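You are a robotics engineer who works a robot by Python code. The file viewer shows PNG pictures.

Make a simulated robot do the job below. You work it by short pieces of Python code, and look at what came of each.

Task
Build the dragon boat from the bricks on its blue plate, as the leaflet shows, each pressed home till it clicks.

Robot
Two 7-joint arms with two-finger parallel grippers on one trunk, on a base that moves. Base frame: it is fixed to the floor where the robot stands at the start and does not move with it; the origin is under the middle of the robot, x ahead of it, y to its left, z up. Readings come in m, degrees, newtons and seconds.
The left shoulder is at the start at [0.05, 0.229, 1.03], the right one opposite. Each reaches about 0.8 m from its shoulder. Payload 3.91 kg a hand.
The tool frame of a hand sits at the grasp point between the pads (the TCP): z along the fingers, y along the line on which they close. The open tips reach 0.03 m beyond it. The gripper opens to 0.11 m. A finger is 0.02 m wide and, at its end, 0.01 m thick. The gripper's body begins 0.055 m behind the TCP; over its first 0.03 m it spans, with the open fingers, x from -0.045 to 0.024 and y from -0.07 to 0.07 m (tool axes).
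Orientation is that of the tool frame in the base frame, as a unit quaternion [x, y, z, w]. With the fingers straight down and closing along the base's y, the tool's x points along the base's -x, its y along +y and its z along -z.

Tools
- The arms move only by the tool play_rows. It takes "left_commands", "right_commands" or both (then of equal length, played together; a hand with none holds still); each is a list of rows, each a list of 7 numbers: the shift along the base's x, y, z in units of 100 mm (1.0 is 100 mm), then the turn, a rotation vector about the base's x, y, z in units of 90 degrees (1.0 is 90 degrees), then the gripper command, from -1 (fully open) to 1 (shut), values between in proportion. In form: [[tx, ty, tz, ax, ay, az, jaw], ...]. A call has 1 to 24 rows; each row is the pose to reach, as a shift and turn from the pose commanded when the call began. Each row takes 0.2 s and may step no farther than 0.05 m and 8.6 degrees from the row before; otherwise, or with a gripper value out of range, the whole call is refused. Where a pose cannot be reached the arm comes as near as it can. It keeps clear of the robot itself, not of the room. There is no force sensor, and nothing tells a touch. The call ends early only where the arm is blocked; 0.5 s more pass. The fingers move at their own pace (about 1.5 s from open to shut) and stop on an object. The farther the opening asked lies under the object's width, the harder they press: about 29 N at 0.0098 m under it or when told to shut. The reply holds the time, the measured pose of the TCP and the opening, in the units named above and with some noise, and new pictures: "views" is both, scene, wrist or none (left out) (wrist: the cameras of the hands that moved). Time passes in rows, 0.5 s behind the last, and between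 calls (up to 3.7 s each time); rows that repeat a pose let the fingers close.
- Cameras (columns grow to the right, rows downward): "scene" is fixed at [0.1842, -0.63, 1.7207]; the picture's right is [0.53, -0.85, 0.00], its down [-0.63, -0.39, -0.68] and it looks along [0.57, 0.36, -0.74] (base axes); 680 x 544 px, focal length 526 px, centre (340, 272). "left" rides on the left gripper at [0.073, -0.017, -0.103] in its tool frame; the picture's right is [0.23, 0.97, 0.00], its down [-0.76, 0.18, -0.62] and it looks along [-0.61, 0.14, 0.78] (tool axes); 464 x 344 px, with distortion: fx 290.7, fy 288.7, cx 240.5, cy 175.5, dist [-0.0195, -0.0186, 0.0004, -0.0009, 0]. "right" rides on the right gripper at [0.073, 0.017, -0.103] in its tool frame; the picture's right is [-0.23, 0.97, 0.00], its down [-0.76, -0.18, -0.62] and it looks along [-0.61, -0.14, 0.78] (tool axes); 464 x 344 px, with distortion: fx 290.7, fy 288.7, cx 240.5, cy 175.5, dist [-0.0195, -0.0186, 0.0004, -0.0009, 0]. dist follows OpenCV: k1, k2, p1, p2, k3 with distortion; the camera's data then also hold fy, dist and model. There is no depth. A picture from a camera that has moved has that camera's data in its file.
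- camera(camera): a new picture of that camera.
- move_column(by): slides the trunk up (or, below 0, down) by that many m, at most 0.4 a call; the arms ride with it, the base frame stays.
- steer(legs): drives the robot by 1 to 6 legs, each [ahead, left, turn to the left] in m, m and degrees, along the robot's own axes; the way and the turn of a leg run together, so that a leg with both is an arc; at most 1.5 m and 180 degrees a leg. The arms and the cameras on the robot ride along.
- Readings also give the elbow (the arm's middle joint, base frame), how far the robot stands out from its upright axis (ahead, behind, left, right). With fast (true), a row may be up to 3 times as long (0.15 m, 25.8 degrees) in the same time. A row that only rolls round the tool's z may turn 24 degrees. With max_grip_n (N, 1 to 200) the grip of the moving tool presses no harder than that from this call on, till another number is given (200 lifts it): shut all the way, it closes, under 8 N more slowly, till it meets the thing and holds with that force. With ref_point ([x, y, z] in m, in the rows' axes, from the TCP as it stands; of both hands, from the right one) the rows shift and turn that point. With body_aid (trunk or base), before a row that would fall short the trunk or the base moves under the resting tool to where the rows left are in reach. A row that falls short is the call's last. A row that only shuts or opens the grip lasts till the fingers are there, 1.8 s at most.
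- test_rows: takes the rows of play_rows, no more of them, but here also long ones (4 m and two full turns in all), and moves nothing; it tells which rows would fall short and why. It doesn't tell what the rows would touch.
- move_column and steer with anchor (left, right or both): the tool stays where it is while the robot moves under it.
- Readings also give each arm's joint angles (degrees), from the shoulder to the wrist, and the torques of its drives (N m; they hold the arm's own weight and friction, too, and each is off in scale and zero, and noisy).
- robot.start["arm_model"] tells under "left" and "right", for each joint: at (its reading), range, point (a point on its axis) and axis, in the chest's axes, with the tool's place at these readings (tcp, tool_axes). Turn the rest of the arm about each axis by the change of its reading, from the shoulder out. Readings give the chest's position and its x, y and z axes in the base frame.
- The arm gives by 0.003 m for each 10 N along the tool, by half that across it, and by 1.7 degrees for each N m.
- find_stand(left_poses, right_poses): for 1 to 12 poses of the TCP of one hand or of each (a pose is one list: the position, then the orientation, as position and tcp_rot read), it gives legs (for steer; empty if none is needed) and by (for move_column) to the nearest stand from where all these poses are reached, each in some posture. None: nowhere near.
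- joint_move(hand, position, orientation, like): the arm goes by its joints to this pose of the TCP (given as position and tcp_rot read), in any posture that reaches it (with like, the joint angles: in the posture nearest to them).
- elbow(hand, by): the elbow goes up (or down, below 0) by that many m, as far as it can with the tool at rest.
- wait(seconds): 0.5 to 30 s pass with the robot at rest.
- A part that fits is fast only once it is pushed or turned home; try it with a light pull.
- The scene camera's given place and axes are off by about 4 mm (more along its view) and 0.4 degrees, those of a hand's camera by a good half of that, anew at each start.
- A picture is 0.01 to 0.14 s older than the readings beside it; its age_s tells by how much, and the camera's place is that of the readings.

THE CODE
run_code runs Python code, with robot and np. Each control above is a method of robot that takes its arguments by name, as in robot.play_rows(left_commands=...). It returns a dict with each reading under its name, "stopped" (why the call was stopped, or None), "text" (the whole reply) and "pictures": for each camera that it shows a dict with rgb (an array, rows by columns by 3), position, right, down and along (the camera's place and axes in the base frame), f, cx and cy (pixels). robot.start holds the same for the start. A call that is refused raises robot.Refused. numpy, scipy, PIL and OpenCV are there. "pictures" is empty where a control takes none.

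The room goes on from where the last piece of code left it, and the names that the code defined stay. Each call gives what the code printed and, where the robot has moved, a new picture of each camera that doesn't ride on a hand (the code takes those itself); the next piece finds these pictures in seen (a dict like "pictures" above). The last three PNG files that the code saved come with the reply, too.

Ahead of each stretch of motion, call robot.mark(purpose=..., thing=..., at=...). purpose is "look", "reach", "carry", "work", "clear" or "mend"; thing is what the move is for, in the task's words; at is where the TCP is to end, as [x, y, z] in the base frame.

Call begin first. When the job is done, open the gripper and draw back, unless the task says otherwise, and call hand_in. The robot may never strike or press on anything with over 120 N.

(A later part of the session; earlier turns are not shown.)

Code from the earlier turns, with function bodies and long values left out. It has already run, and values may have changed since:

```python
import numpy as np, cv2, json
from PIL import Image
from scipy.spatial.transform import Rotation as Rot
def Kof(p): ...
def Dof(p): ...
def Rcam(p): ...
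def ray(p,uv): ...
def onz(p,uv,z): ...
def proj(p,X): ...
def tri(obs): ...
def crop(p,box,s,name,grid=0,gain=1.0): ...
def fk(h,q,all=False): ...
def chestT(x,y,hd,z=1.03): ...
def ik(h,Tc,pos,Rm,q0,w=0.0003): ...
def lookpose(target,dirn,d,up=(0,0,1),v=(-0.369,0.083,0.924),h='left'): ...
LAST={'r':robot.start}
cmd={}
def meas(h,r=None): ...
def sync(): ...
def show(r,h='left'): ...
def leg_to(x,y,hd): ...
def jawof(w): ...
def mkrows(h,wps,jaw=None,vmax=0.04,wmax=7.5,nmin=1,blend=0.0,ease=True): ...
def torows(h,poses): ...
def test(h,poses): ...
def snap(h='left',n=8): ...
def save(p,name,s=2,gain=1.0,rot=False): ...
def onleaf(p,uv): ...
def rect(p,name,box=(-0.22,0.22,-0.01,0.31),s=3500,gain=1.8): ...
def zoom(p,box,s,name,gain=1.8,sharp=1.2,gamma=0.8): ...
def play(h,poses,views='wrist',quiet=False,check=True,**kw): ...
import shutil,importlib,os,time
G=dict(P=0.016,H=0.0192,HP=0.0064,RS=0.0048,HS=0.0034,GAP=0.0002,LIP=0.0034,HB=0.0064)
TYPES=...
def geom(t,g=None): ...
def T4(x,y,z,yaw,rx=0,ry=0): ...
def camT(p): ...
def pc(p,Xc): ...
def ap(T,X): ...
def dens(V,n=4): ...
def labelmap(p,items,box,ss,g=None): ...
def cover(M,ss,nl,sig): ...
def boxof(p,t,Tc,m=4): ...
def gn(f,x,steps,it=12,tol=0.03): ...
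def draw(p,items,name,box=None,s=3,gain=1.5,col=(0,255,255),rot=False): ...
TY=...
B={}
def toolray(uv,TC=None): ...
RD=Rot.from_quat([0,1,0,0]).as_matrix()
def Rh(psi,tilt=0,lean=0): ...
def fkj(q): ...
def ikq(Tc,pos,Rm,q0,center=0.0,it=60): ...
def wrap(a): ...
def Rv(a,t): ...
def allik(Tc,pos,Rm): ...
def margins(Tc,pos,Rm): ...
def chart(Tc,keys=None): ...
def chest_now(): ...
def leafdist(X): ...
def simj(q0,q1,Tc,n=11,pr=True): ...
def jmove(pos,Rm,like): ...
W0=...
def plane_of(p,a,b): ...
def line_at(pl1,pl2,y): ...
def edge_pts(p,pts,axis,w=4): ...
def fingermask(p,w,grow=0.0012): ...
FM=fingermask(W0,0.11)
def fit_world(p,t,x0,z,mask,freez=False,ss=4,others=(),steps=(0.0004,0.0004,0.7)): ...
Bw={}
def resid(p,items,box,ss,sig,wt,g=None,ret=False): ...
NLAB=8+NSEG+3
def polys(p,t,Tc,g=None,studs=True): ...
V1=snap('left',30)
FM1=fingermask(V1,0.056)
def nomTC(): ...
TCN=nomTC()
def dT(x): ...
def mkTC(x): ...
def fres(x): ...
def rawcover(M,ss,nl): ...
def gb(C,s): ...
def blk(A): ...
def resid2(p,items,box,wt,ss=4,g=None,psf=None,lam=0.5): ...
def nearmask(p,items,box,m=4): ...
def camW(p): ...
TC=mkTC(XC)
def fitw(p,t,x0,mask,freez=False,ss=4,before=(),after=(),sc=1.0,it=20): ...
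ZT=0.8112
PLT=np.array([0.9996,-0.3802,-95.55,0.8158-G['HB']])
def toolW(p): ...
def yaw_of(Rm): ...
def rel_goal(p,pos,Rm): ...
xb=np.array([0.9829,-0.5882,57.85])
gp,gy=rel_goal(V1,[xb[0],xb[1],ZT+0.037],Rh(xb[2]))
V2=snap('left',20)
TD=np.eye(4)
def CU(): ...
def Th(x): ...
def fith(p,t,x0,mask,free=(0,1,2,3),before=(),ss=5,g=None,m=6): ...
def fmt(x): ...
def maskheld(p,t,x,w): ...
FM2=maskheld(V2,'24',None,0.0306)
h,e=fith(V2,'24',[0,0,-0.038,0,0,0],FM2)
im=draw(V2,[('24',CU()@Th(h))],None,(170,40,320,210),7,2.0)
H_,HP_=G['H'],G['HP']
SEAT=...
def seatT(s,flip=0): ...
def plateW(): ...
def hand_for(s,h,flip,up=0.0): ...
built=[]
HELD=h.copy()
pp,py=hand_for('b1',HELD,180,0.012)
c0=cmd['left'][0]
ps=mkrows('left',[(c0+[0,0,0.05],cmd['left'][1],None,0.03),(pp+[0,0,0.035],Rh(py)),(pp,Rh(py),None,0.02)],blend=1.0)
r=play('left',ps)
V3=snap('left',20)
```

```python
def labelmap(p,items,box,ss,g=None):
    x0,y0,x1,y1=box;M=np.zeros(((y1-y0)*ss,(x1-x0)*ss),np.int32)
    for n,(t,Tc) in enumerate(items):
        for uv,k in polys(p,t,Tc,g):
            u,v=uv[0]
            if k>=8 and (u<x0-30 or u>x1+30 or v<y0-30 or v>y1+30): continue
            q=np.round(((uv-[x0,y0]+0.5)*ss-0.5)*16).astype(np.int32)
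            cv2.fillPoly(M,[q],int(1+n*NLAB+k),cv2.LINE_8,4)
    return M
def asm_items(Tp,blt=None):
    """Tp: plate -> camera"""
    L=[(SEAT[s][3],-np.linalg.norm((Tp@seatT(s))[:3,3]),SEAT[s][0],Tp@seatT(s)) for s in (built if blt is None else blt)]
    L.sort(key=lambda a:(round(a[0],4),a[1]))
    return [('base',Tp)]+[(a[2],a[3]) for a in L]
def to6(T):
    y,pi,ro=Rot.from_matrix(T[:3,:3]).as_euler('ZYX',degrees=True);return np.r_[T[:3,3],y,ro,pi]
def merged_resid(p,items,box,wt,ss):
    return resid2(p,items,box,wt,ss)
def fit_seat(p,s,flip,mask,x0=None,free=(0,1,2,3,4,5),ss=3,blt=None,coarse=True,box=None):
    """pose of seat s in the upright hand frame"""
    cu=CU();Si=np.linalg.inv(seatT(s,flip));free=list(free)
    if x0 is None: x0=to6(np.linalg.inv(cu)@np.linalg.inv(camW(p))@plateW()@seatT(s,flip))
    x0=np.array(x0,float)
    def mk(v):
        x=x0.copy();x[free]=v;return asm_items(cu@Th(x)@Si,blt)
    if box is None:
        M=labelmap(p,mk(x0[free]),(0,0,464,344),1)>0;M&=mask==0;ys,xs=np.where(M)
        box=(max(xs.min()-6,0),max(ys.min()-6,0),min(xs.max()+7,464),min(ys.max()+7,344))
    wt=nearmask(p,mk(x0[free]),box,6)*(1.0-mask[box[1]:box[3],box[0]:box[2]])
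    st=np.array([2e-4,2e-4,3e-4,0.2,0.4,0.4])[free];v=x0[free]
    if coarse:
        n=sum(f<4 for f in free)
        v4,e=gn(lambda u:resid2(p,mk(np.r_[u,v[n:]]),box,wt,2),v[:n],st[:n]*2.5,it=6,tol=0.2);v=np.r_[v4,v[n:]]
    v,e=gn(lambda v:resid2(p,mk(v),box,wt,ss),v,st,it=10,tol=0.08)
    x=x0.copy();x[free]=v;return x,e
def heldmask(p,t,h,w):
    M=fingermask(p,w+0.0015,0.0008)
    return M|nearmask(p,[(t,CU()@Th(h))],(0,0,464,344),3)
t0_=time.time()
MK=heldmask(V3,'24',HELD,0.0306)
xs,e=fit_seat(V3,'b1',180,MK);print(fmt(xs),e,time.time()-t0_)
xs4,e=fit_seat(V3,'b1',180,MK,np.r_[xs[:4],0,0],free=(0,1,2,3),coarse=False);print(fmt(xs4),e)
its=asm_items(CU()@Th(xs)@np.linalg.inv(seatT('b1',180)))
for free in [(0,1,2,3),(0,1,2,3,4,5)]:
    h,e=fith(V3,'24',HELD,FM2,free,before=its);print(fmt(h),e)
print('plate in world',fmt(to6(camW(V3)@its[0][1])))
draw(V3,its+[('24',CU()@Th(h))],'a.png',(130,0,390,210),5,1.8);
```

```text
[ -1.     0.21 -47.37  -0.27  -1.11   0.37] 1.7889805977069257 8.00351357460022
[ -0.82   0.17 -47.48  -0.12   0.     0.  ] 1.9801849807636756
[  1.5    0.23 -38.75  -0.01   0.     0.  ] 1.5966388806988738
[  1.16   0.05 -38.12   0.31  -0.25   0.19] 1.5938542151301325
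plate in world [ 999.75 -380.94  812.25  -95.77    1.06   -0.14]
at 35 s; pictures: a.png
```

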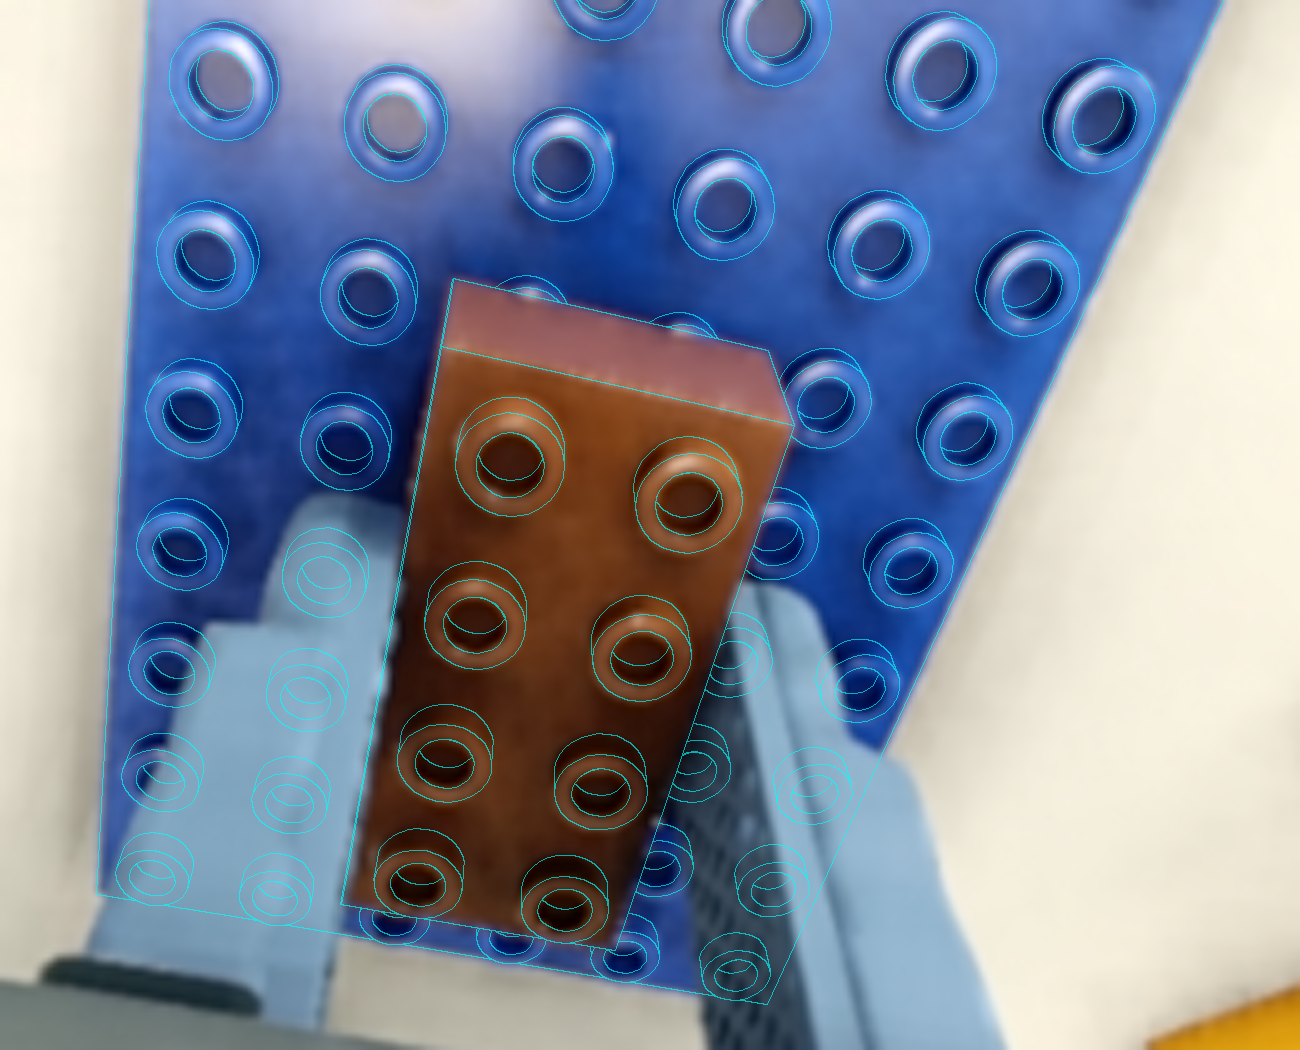

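```python
def corr(xs,h,up):
    """world shift and turn that bring the held brick to 'up' above its seat"""
    psi=yaw_of(cmd['left'][1]);dy=xs[3]-h[3]
    d=np.array(xs[:3])+[0,0,up]-Rot.from_euler('z',dy,degrees=True).apply(h[:3])
    return cmd['left'][0]+Rot.from_euler('z',psi,degrees=True).apply(d),psi+dy
def look_seat(s,flip,name='a.png',n=12,refit=True,x0=None,free=(0,1,2,3,4,5),hfree=(0,1,2,3),coarse=True):
    global VV
    p=VV=snap('left',n);w=LAST['r']['left_grip_width'];t=SEAT[s][0]
    xs,e=fit_seat(p,s,flip,heldmask(p,t,HELD,w),x0,free=free,coarse=coarse)
    its=asm_items(CU()@Th(xs)@np.linalg.inv(seatT(s,flip)))
    h,e2=fith(p,t,HELD,maskheld(p,t,None,w),hfree,before=its) if refit else (HELD,0)
    print('seat',fmt(xs),round(e,2),'held',fmt(h),round(e2,2),'seat-held',fmt(xs-h)[:4])
    print('   plate in world',fmt(to6(camW(p)@its[0][1])),'cam-cmd',np.round((toolW(p)[:3,3]-cmd['left'][0])*1e3,1))
    if name: draw(p,its+[(t,CU()@Th(h))],name,(110,0,400,220),4,1.8)
    return xs,h
HELD=np.array([0.00135,0.0001,-0.03855,0.0,0,0])
gp,gy=corr((xs+xs4)/2,HELD,0.0052);print(gp-cmd['left'][0],gy)
r=play('left',mkrows('left',[(gp,Rh(gy))],nmin=2))
xs,h=look_seat('b1',180);print(r['left_joint torques'])
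```

```text
[-0.0003 -0.0022 -0.0037] 84.35935062610423
t 35.3 stopped None | [1.0038, -0.3358, 0.863] [-0.673, 0.74, 0.002, 0.001] w 0.0306 q [16.6, 119.3, -72.2, 87.5, -46.7, 46.7, -53.4] elb [0.8244, -0.1952, 1.2506] base [0.3169, -0.2192, -86.0] chest [0.3169, -0.2153, 1.1177]
   meas-cmd mm [-0.   0.1  0.3] deg [0.25 0.07 0.21]
seat [  2.13   0.71 -44.3   -0.25  -1.02   0.22] 1.71 held [  1.51   0.26 -38.65  -0.01   0.     0.  ] 1.54 seat-held [ 0.62  0.45 -5.65 -0.24]
   plate in world [ 999.05 -380.9   812.59  -95.73    0.96    0.01] cam-cmd [ 0.5  0.4 -0.8]
[1.84, 9.61, 5.07, -3.09, -0.05, -0.15, 0.15]
at 35 s; pictures: scene, a.png
```

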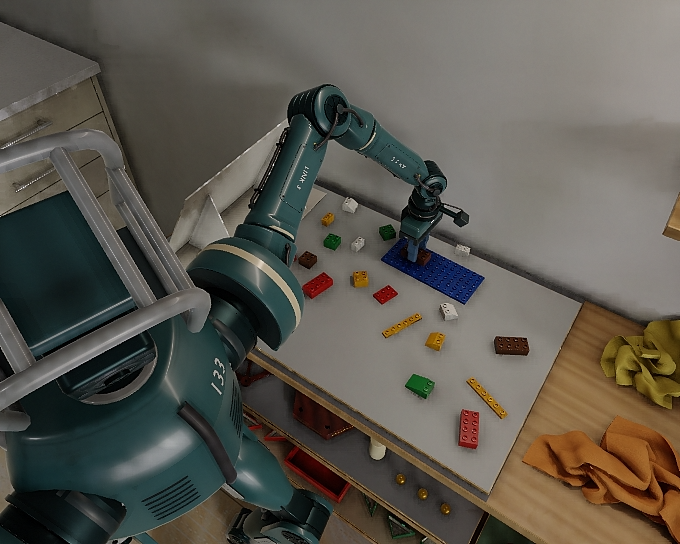

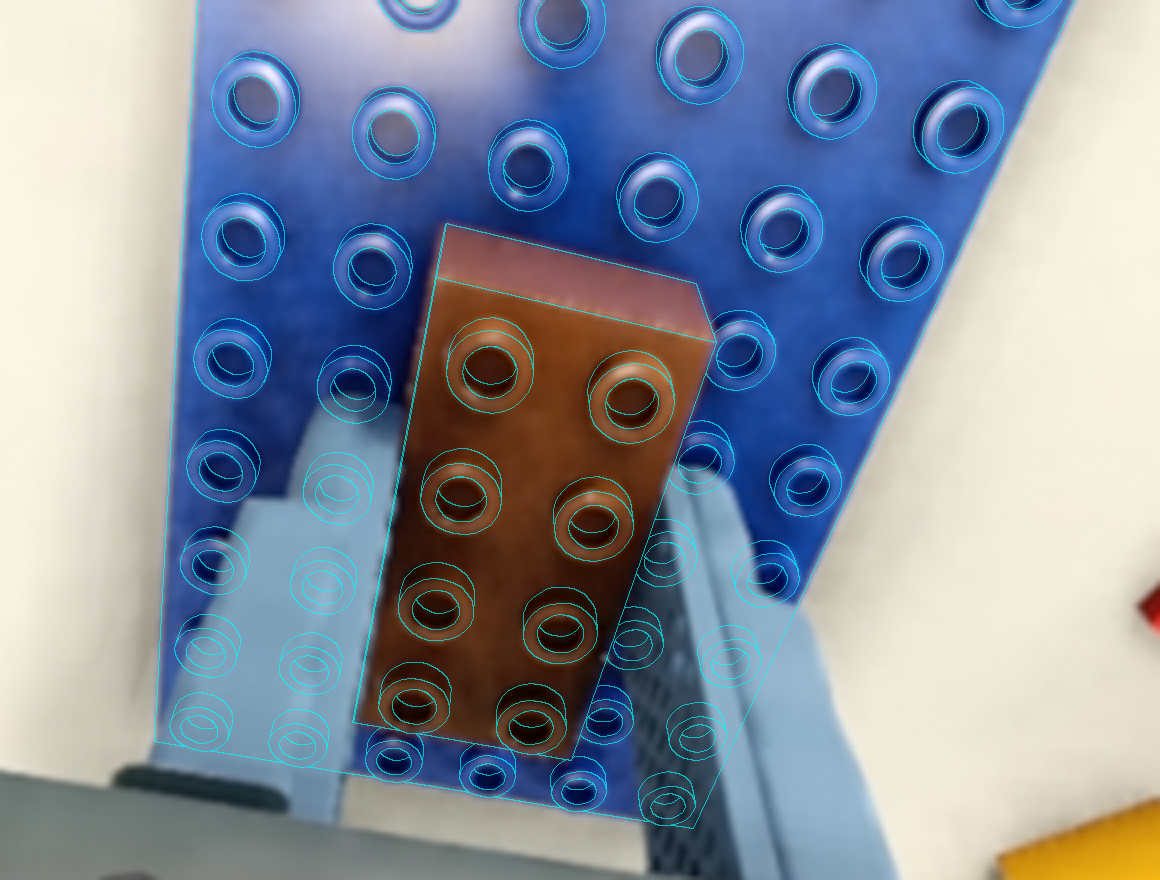

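```python
gp,gy=corr(xs,HELD,0.0);c0=cmd['left'][0].copy();print(gp-c0,gy)
SEATED=(gp.copy(),gy)
robot.mark(purpose='work',thing='brown 2x4 brick',at=gp.tolist())
j=cmd['left'][2]
ps=[(gp+[0,0,dz],Rh(gy),j) for dz in (0.005,0.002,-0.001,-0.004)]
r=play('left',ps)
xs,h=look_seat('b1',180,hfree=(0,1,2,3,5));print(r['left_joint torques'])
```

```text
[-0.0005  0.0008 -0.0058] 84.10580630037661
t 36.3 stopped None | [1.0035, -0.3343, 0.8601] [-0.671, 0.742, 0.001, 0.001] w 0.0306 q [16.7, 118.7, -72.6, 87.3, -46.9, 46.2, -53.8] elb [0.8286, -0.1967, 1.2459] base [0.3169, -0.2192, -86.0] chest [0.3147, -0.2154, 1.1183]
   meas-cmd mm [0.2 0.8 7.2] deg [ 0.16 -0.01  0.14]
seat [  1.36  -0.13 -41.64  -0.09  -0.38   0.21] 1.86 held [  1.57   0.21 -38.62  -0.04   0.    -0.37] 1.59 seat-held [-0.22 -0.34 -3.02 -0.05]
   plate in world [1000.61 -381.81  812.7   -96.      0.48    0.02] cam-cmd [ 1.9 -0.5  6.4]
[0.2, 5.83, 2.9, -1.77, -0.35, -1.02, 0.16]
at 36 s; pictures: scene, a.png
```

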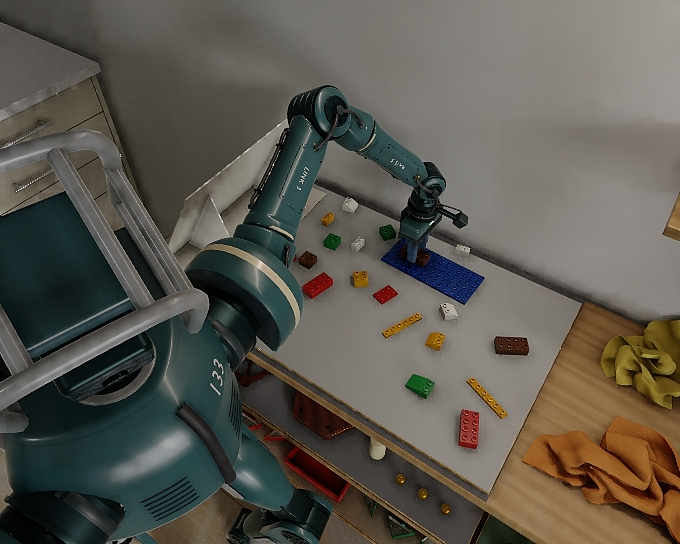

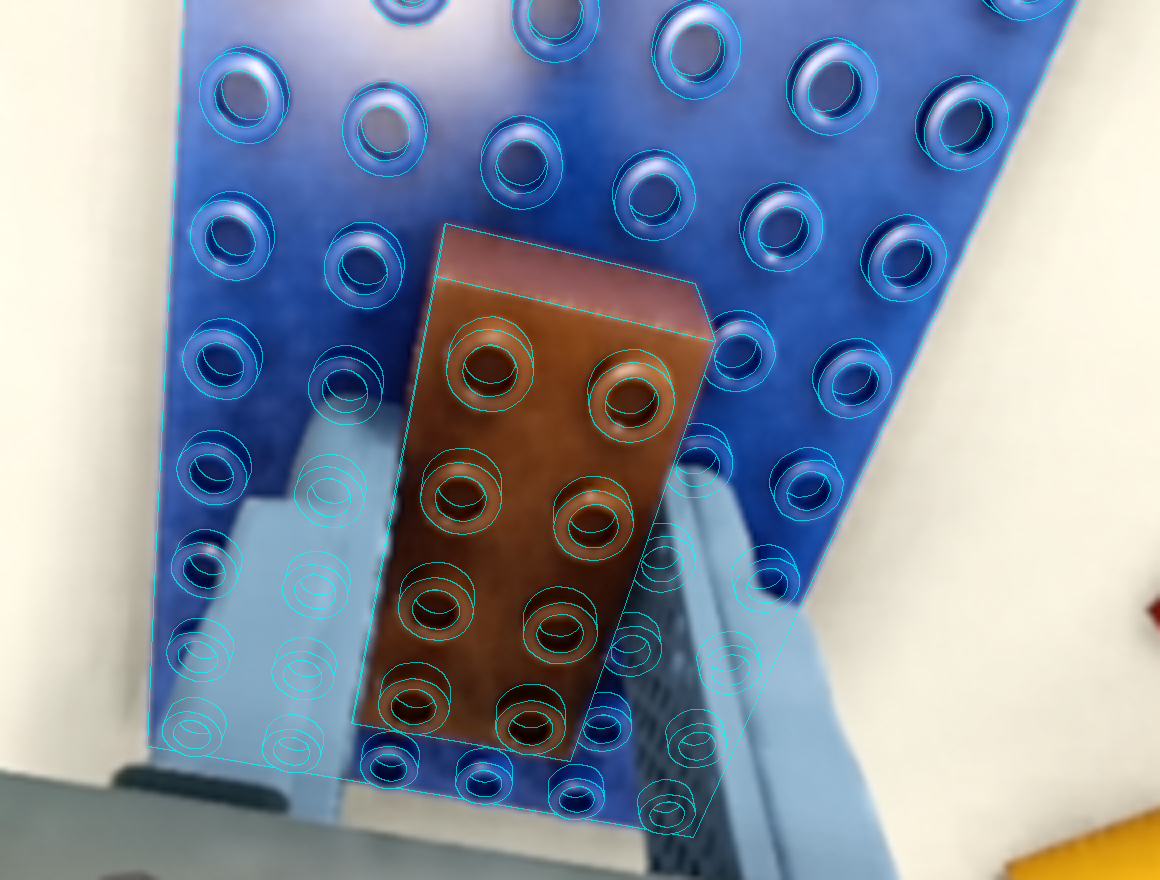

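```python
def force(r,tau0):
    q=np.array(r['left_joint angles']);_,R_,J,_=fkj(q);dt=np.array(r['left_joint torques'])-np.array(tau0)
    Wt=1/np.array([0.4,0.4,0.35,0.25,0.1,0.1,0.05]);A=np.vstack([J.T*Wt[:,None],np.diag([0.05,0.05,0.0,3,3,3])])
    F=np.linalg.lstsq(A,np.r_[-dt*Wt,np.zeros(6)],rcond=None)[0]
    return np.round(chest_now()[:3,:3]@F[:3],1)
TAU0=[1.6,9.75,5.3,-3.0,-0.1,-0.25,0.18]
print('F',force(r,TAU0))
gp,gy=SEATED
ps=[(gp+[0,0,dz],Rh(gy),j) for dz in (-0.007,-0.010)]
r=play('left',ps)
xs,h=look_seat('b1',180,hfree=(0,1,2,3,5));print(r['left_joint torques'],'F',force(r,TAU0))
```

```text
F [-1.5 -1.1 12.5]
t 37.1 stopped None | [1.0029, -0.3351, 0.8558] [-0.671, 0.742, 0.001, 0.001] w 0.0306 q [16.6, 118.2, -72.7, 87.0, -47.0, 45.9, -53.8] elb [0.8286, -0.1948, 1.2443] base [0.3169, -0.2192, -86.0] chest [0.3142, -0.2153, 1.1182]
   meas-cmd mm [-0.4  0.   8.9] deg [ 0.16 -0.01  0.14]
seat [  1.18  -0.08 -38.14  -0.14  -0.71   0.12] 1.79 held [  1.59   0.19 -38.54  -0.06   0.    -0.3 ] 1.48 seat-held [-0.41 -0.27  0.39 -0.08]
   plate in world [1000.4  -381.63  813.52  -96.03    0.81    0.09] cam-cmd [ 1.8 -0.1  9.8]
[0.28, 4.49, 1.68, -1.21, -0.21, -1.08, 0.06] F [-1.4 -2.6 15.9]
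at 37 s; pictures: scene, a.png
```

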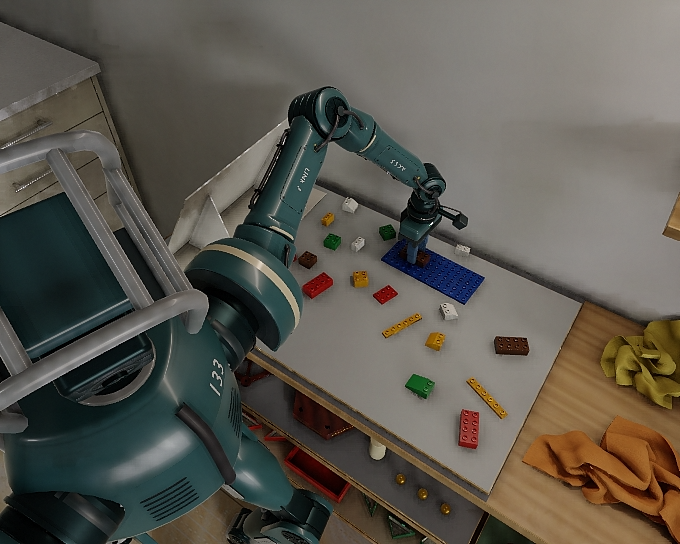

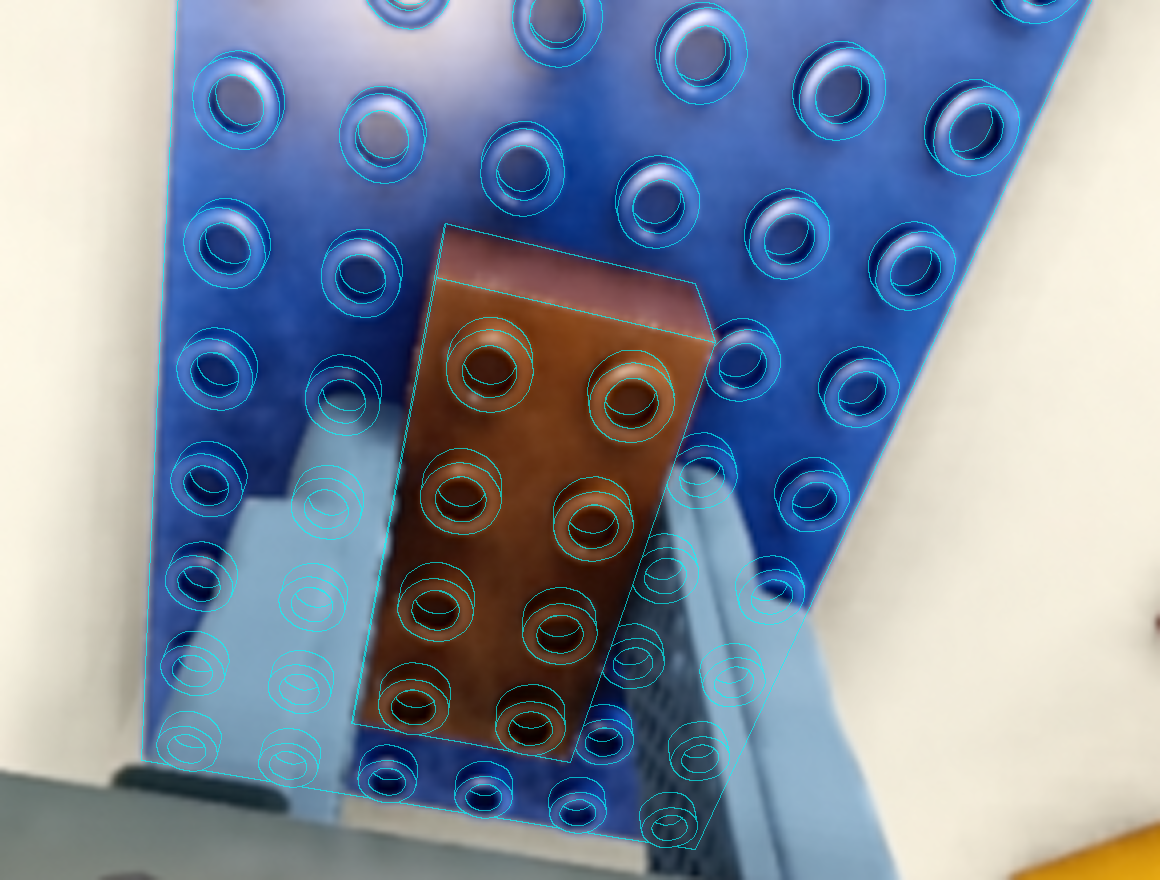

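```python
ps=[(gp+[0,0,dz],Rh(gy),j) for dz in (-0.004,0.0025)]
r=play('left',ps)
xs,h=look_seat('b1',180,hfree=(0,1,2,3,5));print(r['left_joint torques'],'F',force(r,TAU0))
```

```text
t 37.9 stopped None | [1.0034, -0.3341, 0.8588] [-0.669, 0.743, 0.002, 0.002] w 0.0306 q [16.6, 119.0, -72.7, 87.6, -46.9, 46.2, -53.9] elb [0.825, -0.1944, 1.2452] base [0.3169, -0.2192, -86.0] chest [0.3168, -0.2153, 1.1182]
   meas-cmd mm [ 0.1  1.  -0.6] deg [ 0.32 -0.02 -0.11]
seat [  1.22  -0.07 -38.26  -0.13  -0.7    0.27] 1.74 held [  1.57   0.18 -38.5   -0.05   0.    -0.31] 1.46 seat-held [-0.36 -0.26  0.24 -0.07]
   plate in world [1000.08 -381.8   815.52  -96.09    0.53   -0.02] cam-cmd [ 1.7 -0.3 -0.7]
[1.82, 10.1, 4.7, -2.73, -0.02, -0.28, 0.12] F [ 1.  -1.6 -0.3]
at 38 s; pictures: scene, a.png
```

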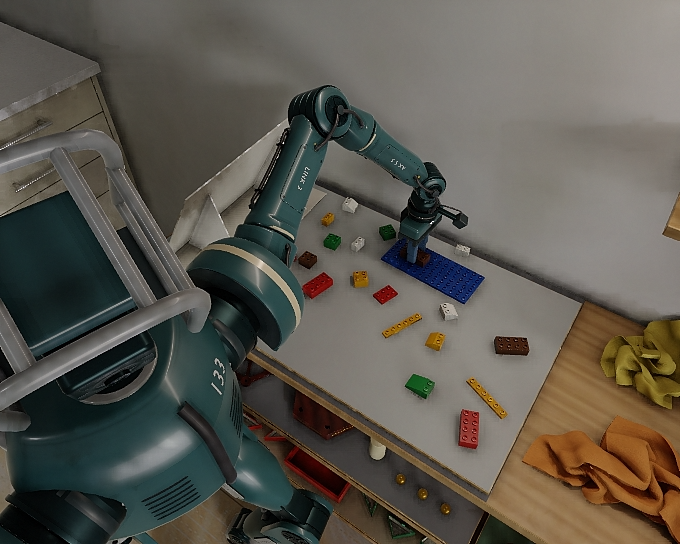

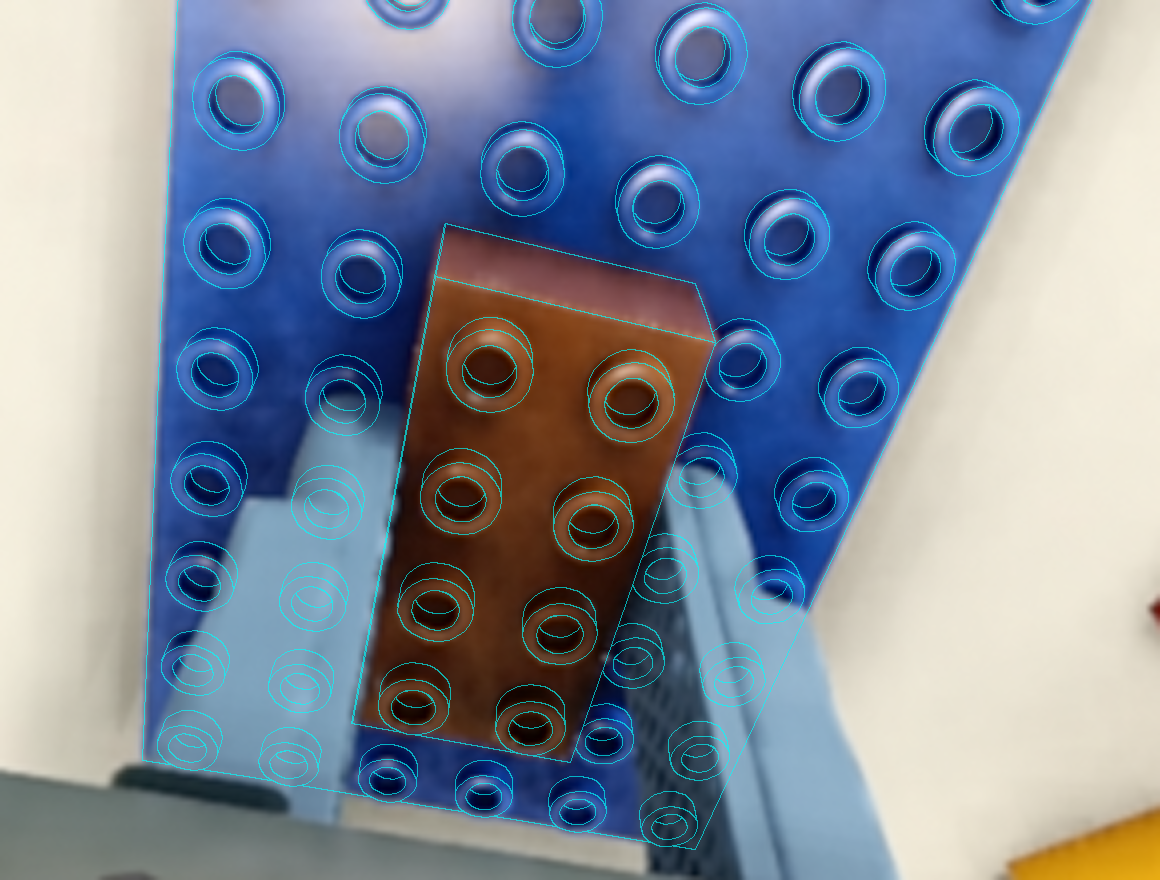

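```python
BIAS=np.array([-0.00035,-0.00025,0.0003,-0.07,0,0])
PLT=np.array([1.0001,-0.3817,-96.05,0.8125])
KN={}
for k in Bw:
    x0=np.r_[B[k]+[-0.0105,-0.009,0],ZT]
    x,e=fitw(W0,TY[k],x0,FM,sc=3);x,e=fitw(W0,TY[k],x,FM);KN[k]=x[:3];print(k,x,np.round((x[:3]-B[k])*[1e3,1e3,1],1),round(e,2))
KN['br24a']=np.array([0.9829,-0.5882,57.85]);KN['br24b']=np.array([0.8833,-0.6129,118.5])
ks=list(KN);A=np.array([[B[k][0]-0.9,B[k][1]+0.3,1] for k in ks]);Dd=np.array([KN[k][:2]-B[k][:2] for k in ks])
cf=np.linalg.lstsq(A,Dd,rcond=None)[0];print(cf,np.round((A@cf-Dd)*1e3,1).tolist())
POS={k:(KN[k].copy() if k in KN else np.r_[B[k][:2]+np.array([B[k][0]-0.9,B[k][1]+0.3,1])@cf,B[k][2]]) for k in B}
for k in POS: print(k,POS[k])
k='br22';psi=POS[k][2]+90;c0=cmd['left'][0]
ph=np.r_[POS[k][:2],ZT+0.037+0.055]
ps=mkrows('left',[(c0+[0,0,0.05],cmd['left'][1],None,0.03),(ph+[0,0,0.01],Rh(psi)),(ph-[0,0,0.055],Rh(psi))],blend=1.0)
print(test('left',ps))
```

```text
w12b [ 1.0902 -0.4171  7.7282  0.8112] [-11.2  -8.   -2.9] 4.03
g22b [ 1.0475 -0.2373 52.3225  0.8112] [-10.3 -12.5   0.3] 1.85
w12a [ 0.9729 -0.1954 82.0444  0.8112] [-10.2 -12.9  -1.8] 0.97
g22a [ 0.9484 -0.1375  4.287   0.8112] [ -9.3 -11.5   0.9] 1.33
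br22 [ 0.8666 -0.1207 -3.1325  0.8112] [ -8.  -11.2  -1. ] 2.6
r24a [  0.8351  -0.068  160.6689   0.8112] [ -6.8 -10.9  -1.7] 2.64
r24b [  0.8136  -0.1846 163.8192   0.8112] [ -6.8 -10.4  -0.5] 1.46
y22 [ 0.8796 -0.2574 37.9058  0.8112] [ -9.1 -12.    1.9] 1.34
r23p [  0.8739  -0.3259 159.3281   0.8112] [ -9.  -11.1  -0.6] 1.38
y16a [ 0.8172 -0.396  63.9714  0.8112] [-9.2 -9.5 -0.7] 1.53
wslopeB [  0.9     -0.4668 -45.0272   0.8112] [-10.1 -10.2   1.5] 1.3
[[-0.0107 -0.0011]
 [ 0.0049 -0.0027]
 [-0.0091 -0.0109]] [[-0.6, -2.8], [-0.2, 1.2], [0.8, 1.6], [0.5, 0.1], [0.0, -0.2], [-0.5, -0.6], [-0.8, -0.7], [0.4, 0.9], [-0.0, 0.3], [0.5, -1.1], [0.1, -0.3], [0.1, 1.0], [-0.2, 0.8]]
wslopeA [  1.0891  -0.1044 281.4647]
y12 [ 1.0099 -0.0837 91.1059]
g22a [ 0.9484 -0.1375  4.287 ]
w12a [ 0.9729 -0.1954 82.0444]
g22b [ 1.0475 -0.2373 52.3225]
r24a [  0.8351  -0.068  160.6689]
br22 [ 0.8666 -0.1207 -3.1325]
r24b [  0.8136  -0.1846 163.8192]
o22 [ 0.7214 -0.0891 82.1121]
y22 [ 0.8796 -0.2574 37.9058]
r23p [  0.8739  -0.3259 159.3281]
y16a [ 0.8172 -0.396  63.9714]
wslopeB [  0.9     -0.4668 -45.0272]
yslope [ 0.8148 -0.4737 93.6184]
w12b [ 1.0902 -0.4171  7.7282]
br24a [ 0.9829 -0.5882 57.85  ]
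br24b [  0.8833  -0.6129 118.5   ]
gslope [ 0.7051 -0.4924 84.1898]
y16b [  0.7505  -0.6124 155.1012]
r24c [ 0.6697 -0.6085 19.1602]
every row is in reach
at 38 s; pictures: scene
```

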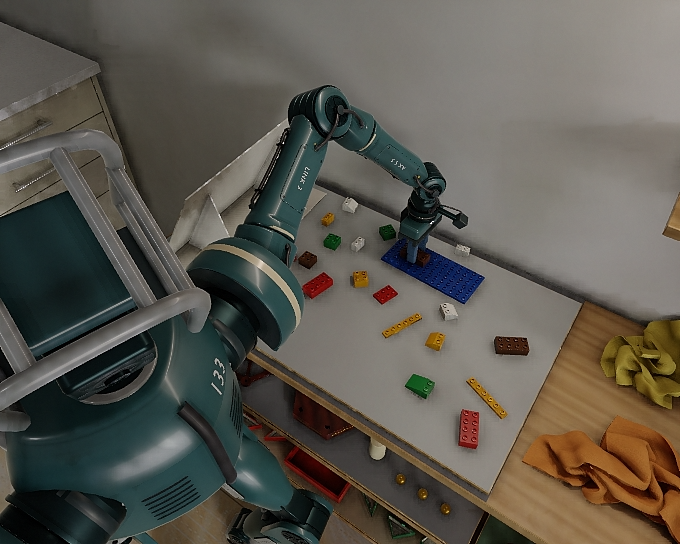

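```python
def release(wopen,lift=0.045):
    gp,gy=SEATED;R_=cmd['left'][1];j=cmd['left'][2]
    robot.mark(purpose='clear',thing=THING,at=(gp+[0,0,lift]).tolist())
    ps=[(gp+[0,0,-0.001],R_,j),(gp+[0,0,-0.001],R_,jawof(wopen))]
    return ps
def chain(pre,wps,**kw):
    """rows that follow on from the rows in pre"""
    keep=cmd['left']
    if pre: cmd['left']=[pre[-1][0],pre[-1][1],pre[-1][2]]
    try: ps=mkrows('left',wps,**kw)
    finally: cmd['left']=keep
    return ps
def turnvec(psi0,psi1): return [0,0,np.radians(psi1-psi0)]
THING='brown 2x4 brick';built.append('b1')
ps=release(0.052);ps+=chain(ps,[(SEATED[0]+[0,0,0.025],cmd['left'][1],None,0.03)],ease=False)
play('left',ps,views=None,quiet=True)
THING='brown 2x2 brick';c0=cmd['left'][0]
robot.mark(purpose='reach',thing=THING,at=(ph-[0,0,0.055]).tolist())
r=play('left',mkrows('left',[(c0+[0,0,0.03],cmd['left'][1]),(ph+[0,0,0.01],Rh(psi)),(ph,Rh(psi))],blend=1.0))
def look_brick(k,name='a.png',others=True):
    global VV
    p=VV=snap('left',12);m=fingermask(p,LAST['r']['left_grip_width']);Ci=np.linalg.inv(camW(p));its=[]
    for o in POS:
        T=Ci@T4(*POS[o][:2],ZT,POS[o][2])
        if o!=k and o not in USED and T[2,3]>0.05 and abs(T[0,3]/T[2,3])<0.9 and abs(T[1,3]/T[2,3])<0.7: its.append((TY[o],T))
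    x,e=fitw(p,TY[k],np.r_[POS[k],ZT],m,sc=3);x,e=fitw(p,TY[k],x,m,ss=5)
    xz,ez=fitw(p,TY[k],x,m,True,ss=5)
    print(k,fmt(np.r_[x[:2],x[3],x[2],0,0])[:4],round(e,2),'free z',fmt(np.r_[xz[:2],xz[3],xz[2],0,0])[:4],'was',POS[k],'cam-cmd',np.round((toolW(p)[:3,3]-cmd['left'][0])*1e3,1))
    if name: draw(p,its+[(TY[k],Ci@T4(x[0],x[1],x[3],x[2]))],name,(0,0,464,250),3,1.6)
    return x
USED={'br24a'}
xb=look_brick('br22')
```

```text
t 41.4 stopped None | [0.8667, -0.1195, 0.9036] [-0.687, 0.727, -0.001, -0.001] w 0.0527 q [13.7, 146.1, -112.1, 119.0, -1.6, 24.8, -114.2] elb [0.7311, -0.1686, 1.3546] base [0.3169, -0.2192, -86.0] chest [0.3172, -0.2158, 1.1177]
   meas-cmd mm [0.1 1.2 0.4] deg [-0.16  0.   -0.11]
br22 [ 866.7  -122.56  811.2    -3.49] 1.46 free z [ 866.7  -122.56  811.2    -3.49] was [ 0.8666 -0.1207 -3.1325] cam-cmd [ 1.3  1.  -1.5]
at 41 s; pictures: scene, a.png
```

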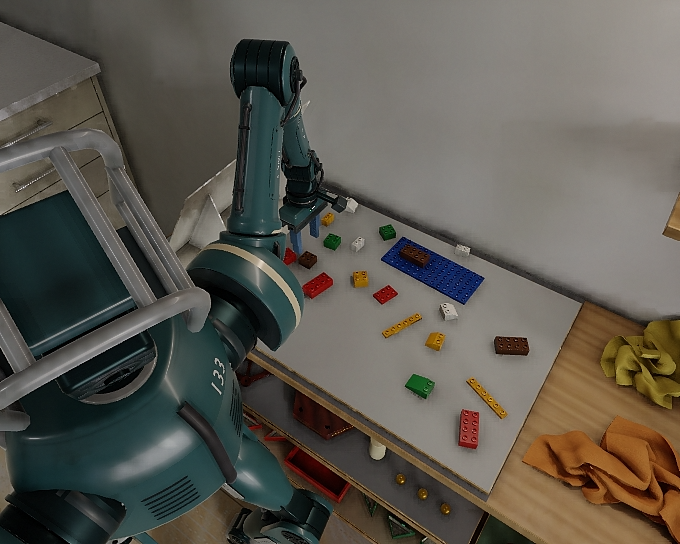

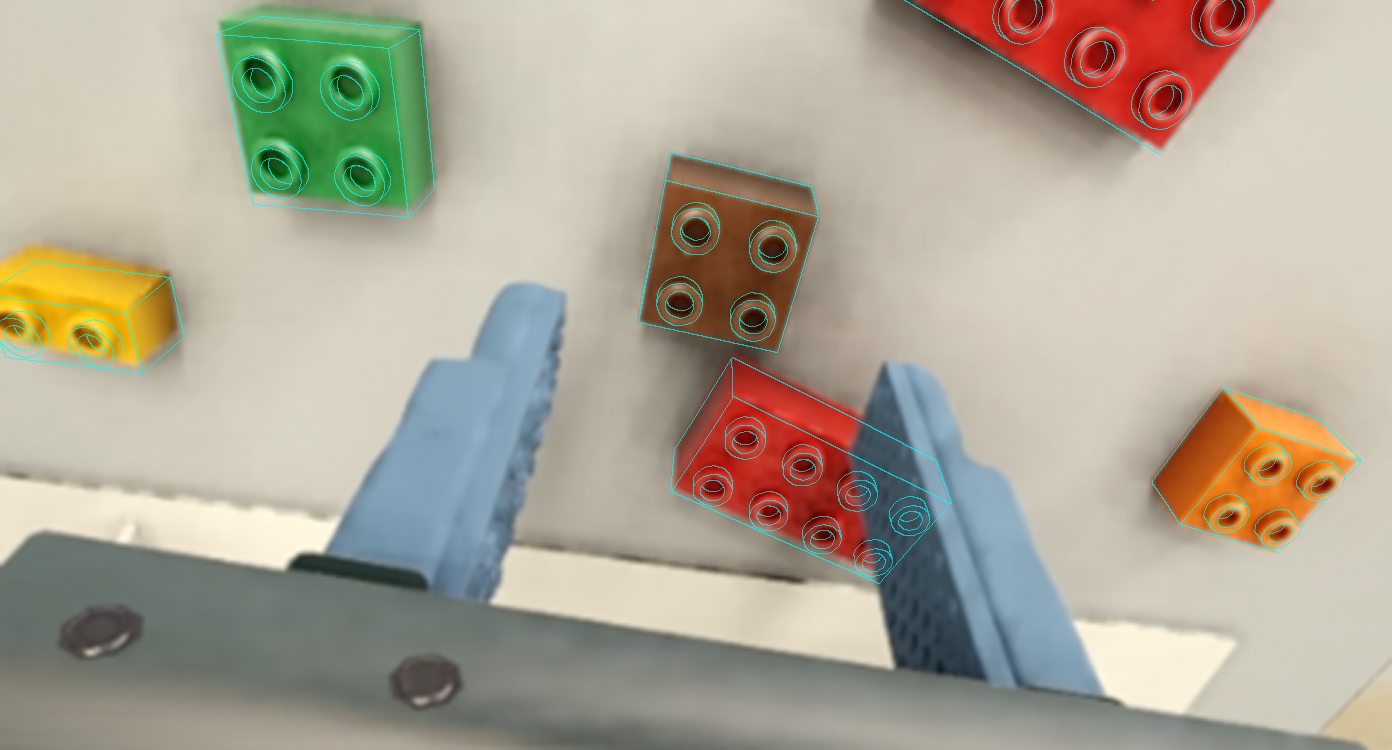

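```python
def grab(k,xb,psi,offx=0.0,gz=0.0375,wclose=0.018,tilt=0.0):
    """offx: TCP shift along the hand's upright x from the brick's centre"""
    global HELD,VV
    pos=np.r_[xb[:2]+offx*np.array([np.cos(np.radians(psi)),np.sin(np.radians(psi))]),ZT+gz]
    gp,gy=rel_goal(VV,pos,Rh(psi));R_=Rh(gy)
    ps=mkrows('left',[(gp+[0,0,0.025],R_),(gp,R_,None,0.02)],blend=0.5)+[(gp,R_,jawof(wclose))]
    r=play('left',ps);USED.add(k)
    p=VV=snap('left',16);t=TY[k];w=r['left_grip_width']
    dy=wrap(xb[2]-psi);dy=dy if t[0]=='s' else (dy+45)%90-45 if t=='22' else (dy+90)%180-90
    m=maskheld(p,t,None,w)
    h,e=fith(p,t,[-offx,0,-gz,dy,0,0],m,(0,1,3),m=8);h,e=fith(p,t,h,m)
    print('held',fmt(h),round(e,2),'world z',round((camW(p)@CU()@Th(h))[2,3]*1e3,1));HELD=h
    draw(p,[(t,CU()@Th(h))],'b.png',(150,30,340,215),5,1.8)
    return h
def colvec(): return np.array([np.cos(np.radians(PLT[2])),np.sin(np.radians(PLT[2])),0])
def carry(s,flip,up=0.008,off=0.0,zsafe=None,psi1=None,via=None):
    pp,py=hand_for(s,HELD,flip,up);pp=pp+off*colvec();c0=cmd['left'][0];p0=yaw_of(cmd['left'][1])
    top=max([SEAT[b][3]+G[TYPES[SEAT[b][0]][2]] for b in built]+[0.02])+PLT[3]+G['HB']+0.004
    zs=zsafe or max(top+0.015-HELD[2],pp[2]+0.025)
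    d=wrap(py-p0) if psi1 is None else psi1
    wps=[(np.r_[c0[:2],c0[2]+0.035],cmd['left'][1],None,0.03)]
    mid=np.r_[c0[:2]*0.75+pp[:2]*0.25,zs] if via is None else np.r_[via,zs]
    wps+=[(mid,Rh(p0+0.25*d),turnvec(0,0.25*d)),(np.r_[pp[:2],zs],Rh(p0+d),turnvec(0,0.75*d)),(pp+[0,0,0.02],Rh(p0+d)),(pp,Rh(p0+d),None,0.018)]
    robot.mark(purpose='carry',thing=THING,at=(pp-[0,0,up]).tolist())
    global TAU0
    r=play('left',mkrows('left',wps,blend=0.7));TAU0=r['left_joint torques']
    return look_seat(s,flip)
grab('br22',xb,xb[2]+90)
xs,h=carry('b2',180,off=0.004)
```

```text
t 43.0 stopped None | [0.8666, -0.123, 0.8504] [-0.687, 0.726, -0.001, 0.0] w 0.0305 q [17.7, 137.3, -114.2, 117.5, -1.9, 16.9, -113.1] elb [0.7651, -0.1588, 1.3171] base [0.3169, -0.2192, -86.0] chest [0.3172, -0.2157, 1.1177]
   meas-cmd mm [1.1 0.6 0.2] deg [-0.08 -0.08  0.08]
held [ -0.39   0.39 -37.5    1.1    0.     0.  ] 2.31 world z 811.9
t 45.6 stopped None | [0.9991, -0.3848, 0.8639] [-0.663, 0.749, -0.001, 0.0] w 0.0305 q [-29.6, 130.1, -55.7, 85.5, 3.1, 38.6, -82.3] elb [0.8049, -0.3299, 1.278] base [0.3169, -0.2192, -86.0] chest [0.3171, -0.2157, 1.1175]
   meas-cmd mm [-1.   0.5  0.9] deg [-0.09 -0.08  0.18]
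seat [  2.34   0.69 -46.45   1.59   1.7    0.47] 3.58 held [  1.5    0.44 -40.67   2.01   0.     0.  ] 2.08 seat-held [ 0.84  0.25 -5.78 -0.41]
   plate in world [ 999.33 -381.34  811.08  -95.44   -1.73   -0.37] cam-cmd [-0.2  1.5 -0.5]
at 46 s; pictures: scene, b.png, a.png
```

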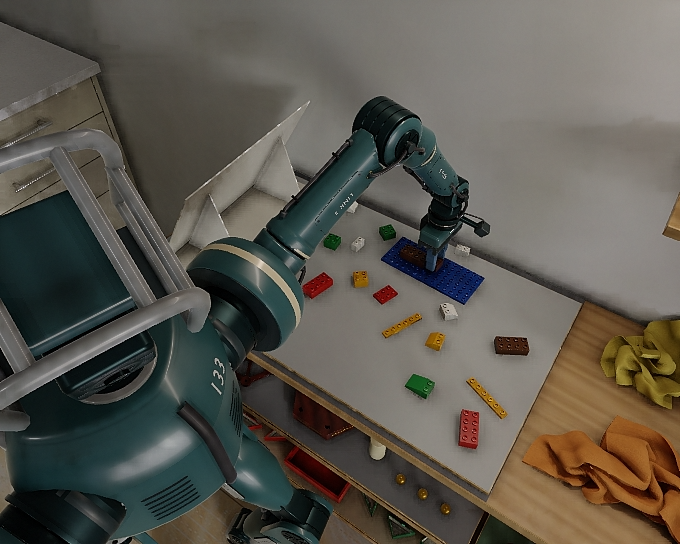

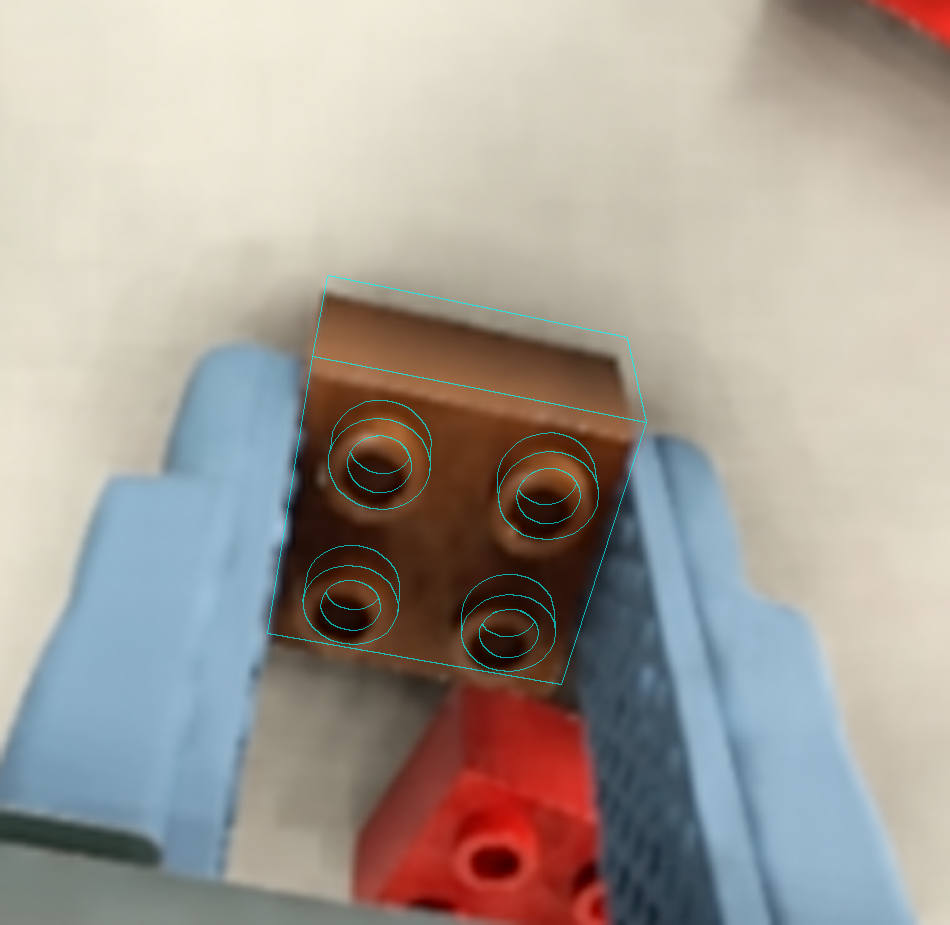

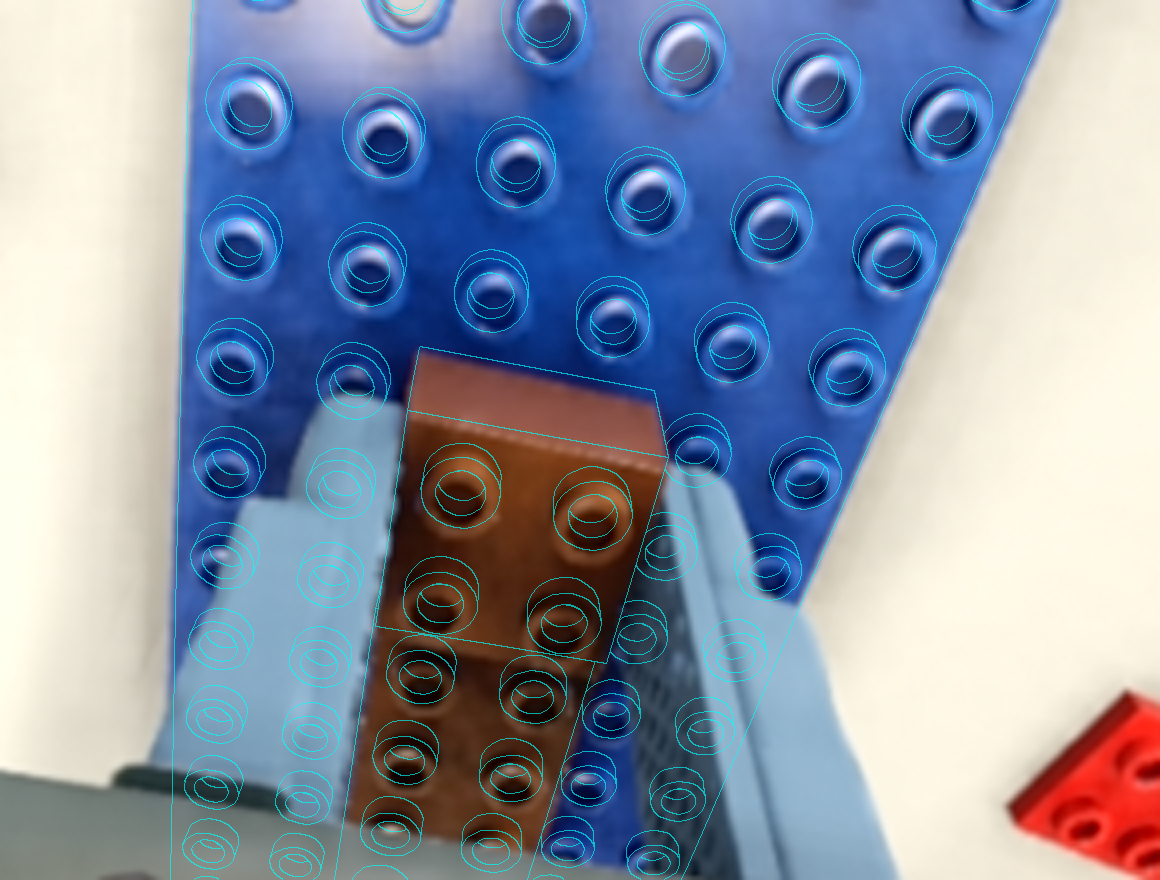

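```python
def grid_init(f,x,axes):
    x=np.array(x,float)
    for i,vals in axes:
        es=[]
        for d in vals:
            y=x.copy();y[i]+=d;r_=f(y);es.append(r_@r_)
        x[i]+=vals[int(np.argmin(es))]
    return x
GX=np.arange(-0.0048,0.0049,0.0008);GY=np.arange(-0.0032,0.0033,0.0008);GS=np.arange(-0.0012,0.0013,0.0006)
def fith(p,t,x0,mask,free=(0,1,2,3),before=(),ss=5,g=None,m=6,search=False):
    x0=np.array(x0,float);free=list(free);cu=CU()
    if search:
        it=[(t,cu@Th(x0))];box=boxof(p,*it[0],12);wt=nearmask(p,it,box,11)*(1.0-mask[box[1]:box[3],box[0]:box[2]])
        x0=grid_init(lambda x:resid2(p,list(before)+[(t,cu@Th(x))],box,wt,3,lam=3.0),x0,[(0,GX),(1,GS),(0,GS/2)])
    def mk(v):
        x=x0.copy();x[free]=v;return [(t,cu@Th(x))]
    box=boxof(p,*mk(x0[free])[0],m+1);wt=nearmask(p,mk(x0[free]),box,m)*(1.0-mask[box[1]:box[3],box[0]:box[2]])
    L=max(TYPES[t][:2])*0.008;st=np.array([1.5e-4,1.5e-4,3e-4,np.degrees(2e-4/L),0.8,0.6])
    v,e=gn(lambda v:resid2(p,list(before)+mk(v),box,wt,ss,g),x0[free],st[free],it=20)
    x=x0.copy();x[free]=v;return x,e
def fit_seat(p,s,flip,mask,x0=None,free=(0,1,2,3,4,5),ss=3,blt=None,coarse=True,box=None):
    cu=CU();Si=np.linalg.inv(seatT(s,flip));free=list(free)
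    if x0 is None: x0=to6(np.linalg.inv(cu)@np.linalg.inv(camW(p))@plateW()@seatT(s,flip))
    x0=np.array(x0,float)
    mkf=lambda x:asm_items(cu@Th(x)@Si,blt)
    def mk(v):
        x=x0.copy();x[free]=v;return mkf(x)
    if box is None:
        M=labelmap(p,mkf(x0),(0,0,464,344),1)>0;M&=mask==0;ys,xs=np.where(M)
        box=(max(xs.min()-8,0),max(ys.min()-8,0),min(xs.max()+9,464),min(ys.max()+9,344))
    wt=nearmask(p,mkf(x0),box,8)*(1.0-mask[box[1]:box[3],box[0]:box[2]])
    st=np.array([2e-4,2e-4,3e-4,0.2,0.4,0.4])[free]
    if coarse:
        x0=grid_init(lambda x:resid2(p,mkf(x),box,wt,2,lam=5.0),x0,[(0,GX),(1,GY),(0,GS)])
        v=x0[free];n=sum(f<4 for f in free)
        v4,e=gn(lambda u:resid2(p,mk(np.r_[u,v[n:]]),box,wt,2,lam=5.0),v[:n],st[:n]*2.5,it=6,tol=0.2);v=np.r_[v4,v[n:]]
    else: v=x0[free]
    v,e=gn(lambda v:resid2(p,mk(v),box,wt,ss),v,st,it=10,tol=0.08)
    x=x0.copy();x[free]=v;return x,e
def look_seat(s,flip,name='a.png',n=12,refit=True,x0=None,free=(0,1,2,3),hfree=(0,1,2,3),coarse=True,search=False):
    global VV
    p=VV=snap('left',n);w=LAST['r']['left_grip_width'];t=SEAT[s][0]
    xs,e=fit_seat(p,s,flip,heldmask(p,t,HELD,w),x0,free=free,coarse=coarse)
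    its=asm_items(CU()@Th(xs)@np.linalg.inv(seatT(s,flip)))
    h,e2=fith(p,t,HELD,maskheld(p,t,None,w),hfree,before=its,search=search) if refit else (HELD,0)
    print('seat',fmt(xs),round(e,2),'held',fmt(h),round(e2,2),'seat-held',fmt(xs-h)[:4],'seat-HELD',fmt(xs-HELD)[:4])
    global PW
    PW=to6(camW(p)@its[0][1])
    print('   plate in world',fmt(PW),'cam-cmd',np.round((toolW(p)[:3,3]-cmd['left'][0])*1e3,1))
    if name: draw(p,its+[(t,CU()@Th(h))],name,(110,0,400,220),4,1.8)
    return xs,h
HELD=np.array([0.0015,0.0001,-0.0378,0,0,0])
xs,h=look_seat('b2',180,search=True)
```

```text
seat [  3.49   1.01 -45.4    0.92  -0.04   0.1 ] 1.89 held [  1.93   0.19 -38.21  -0.05   0.     0.  ] 1.28 seat-held [ 1.56  0.82 -7.2   0.97] seat-HELD [ 1.99  0.91 -7.6   0.92]
   plate in world [ 999.31 -380.14  812.13  -96.11   -0.     -0.  ] cam-cmd [-0.2  1.5 -0.5]
at 46 s; pictures: a.png
```

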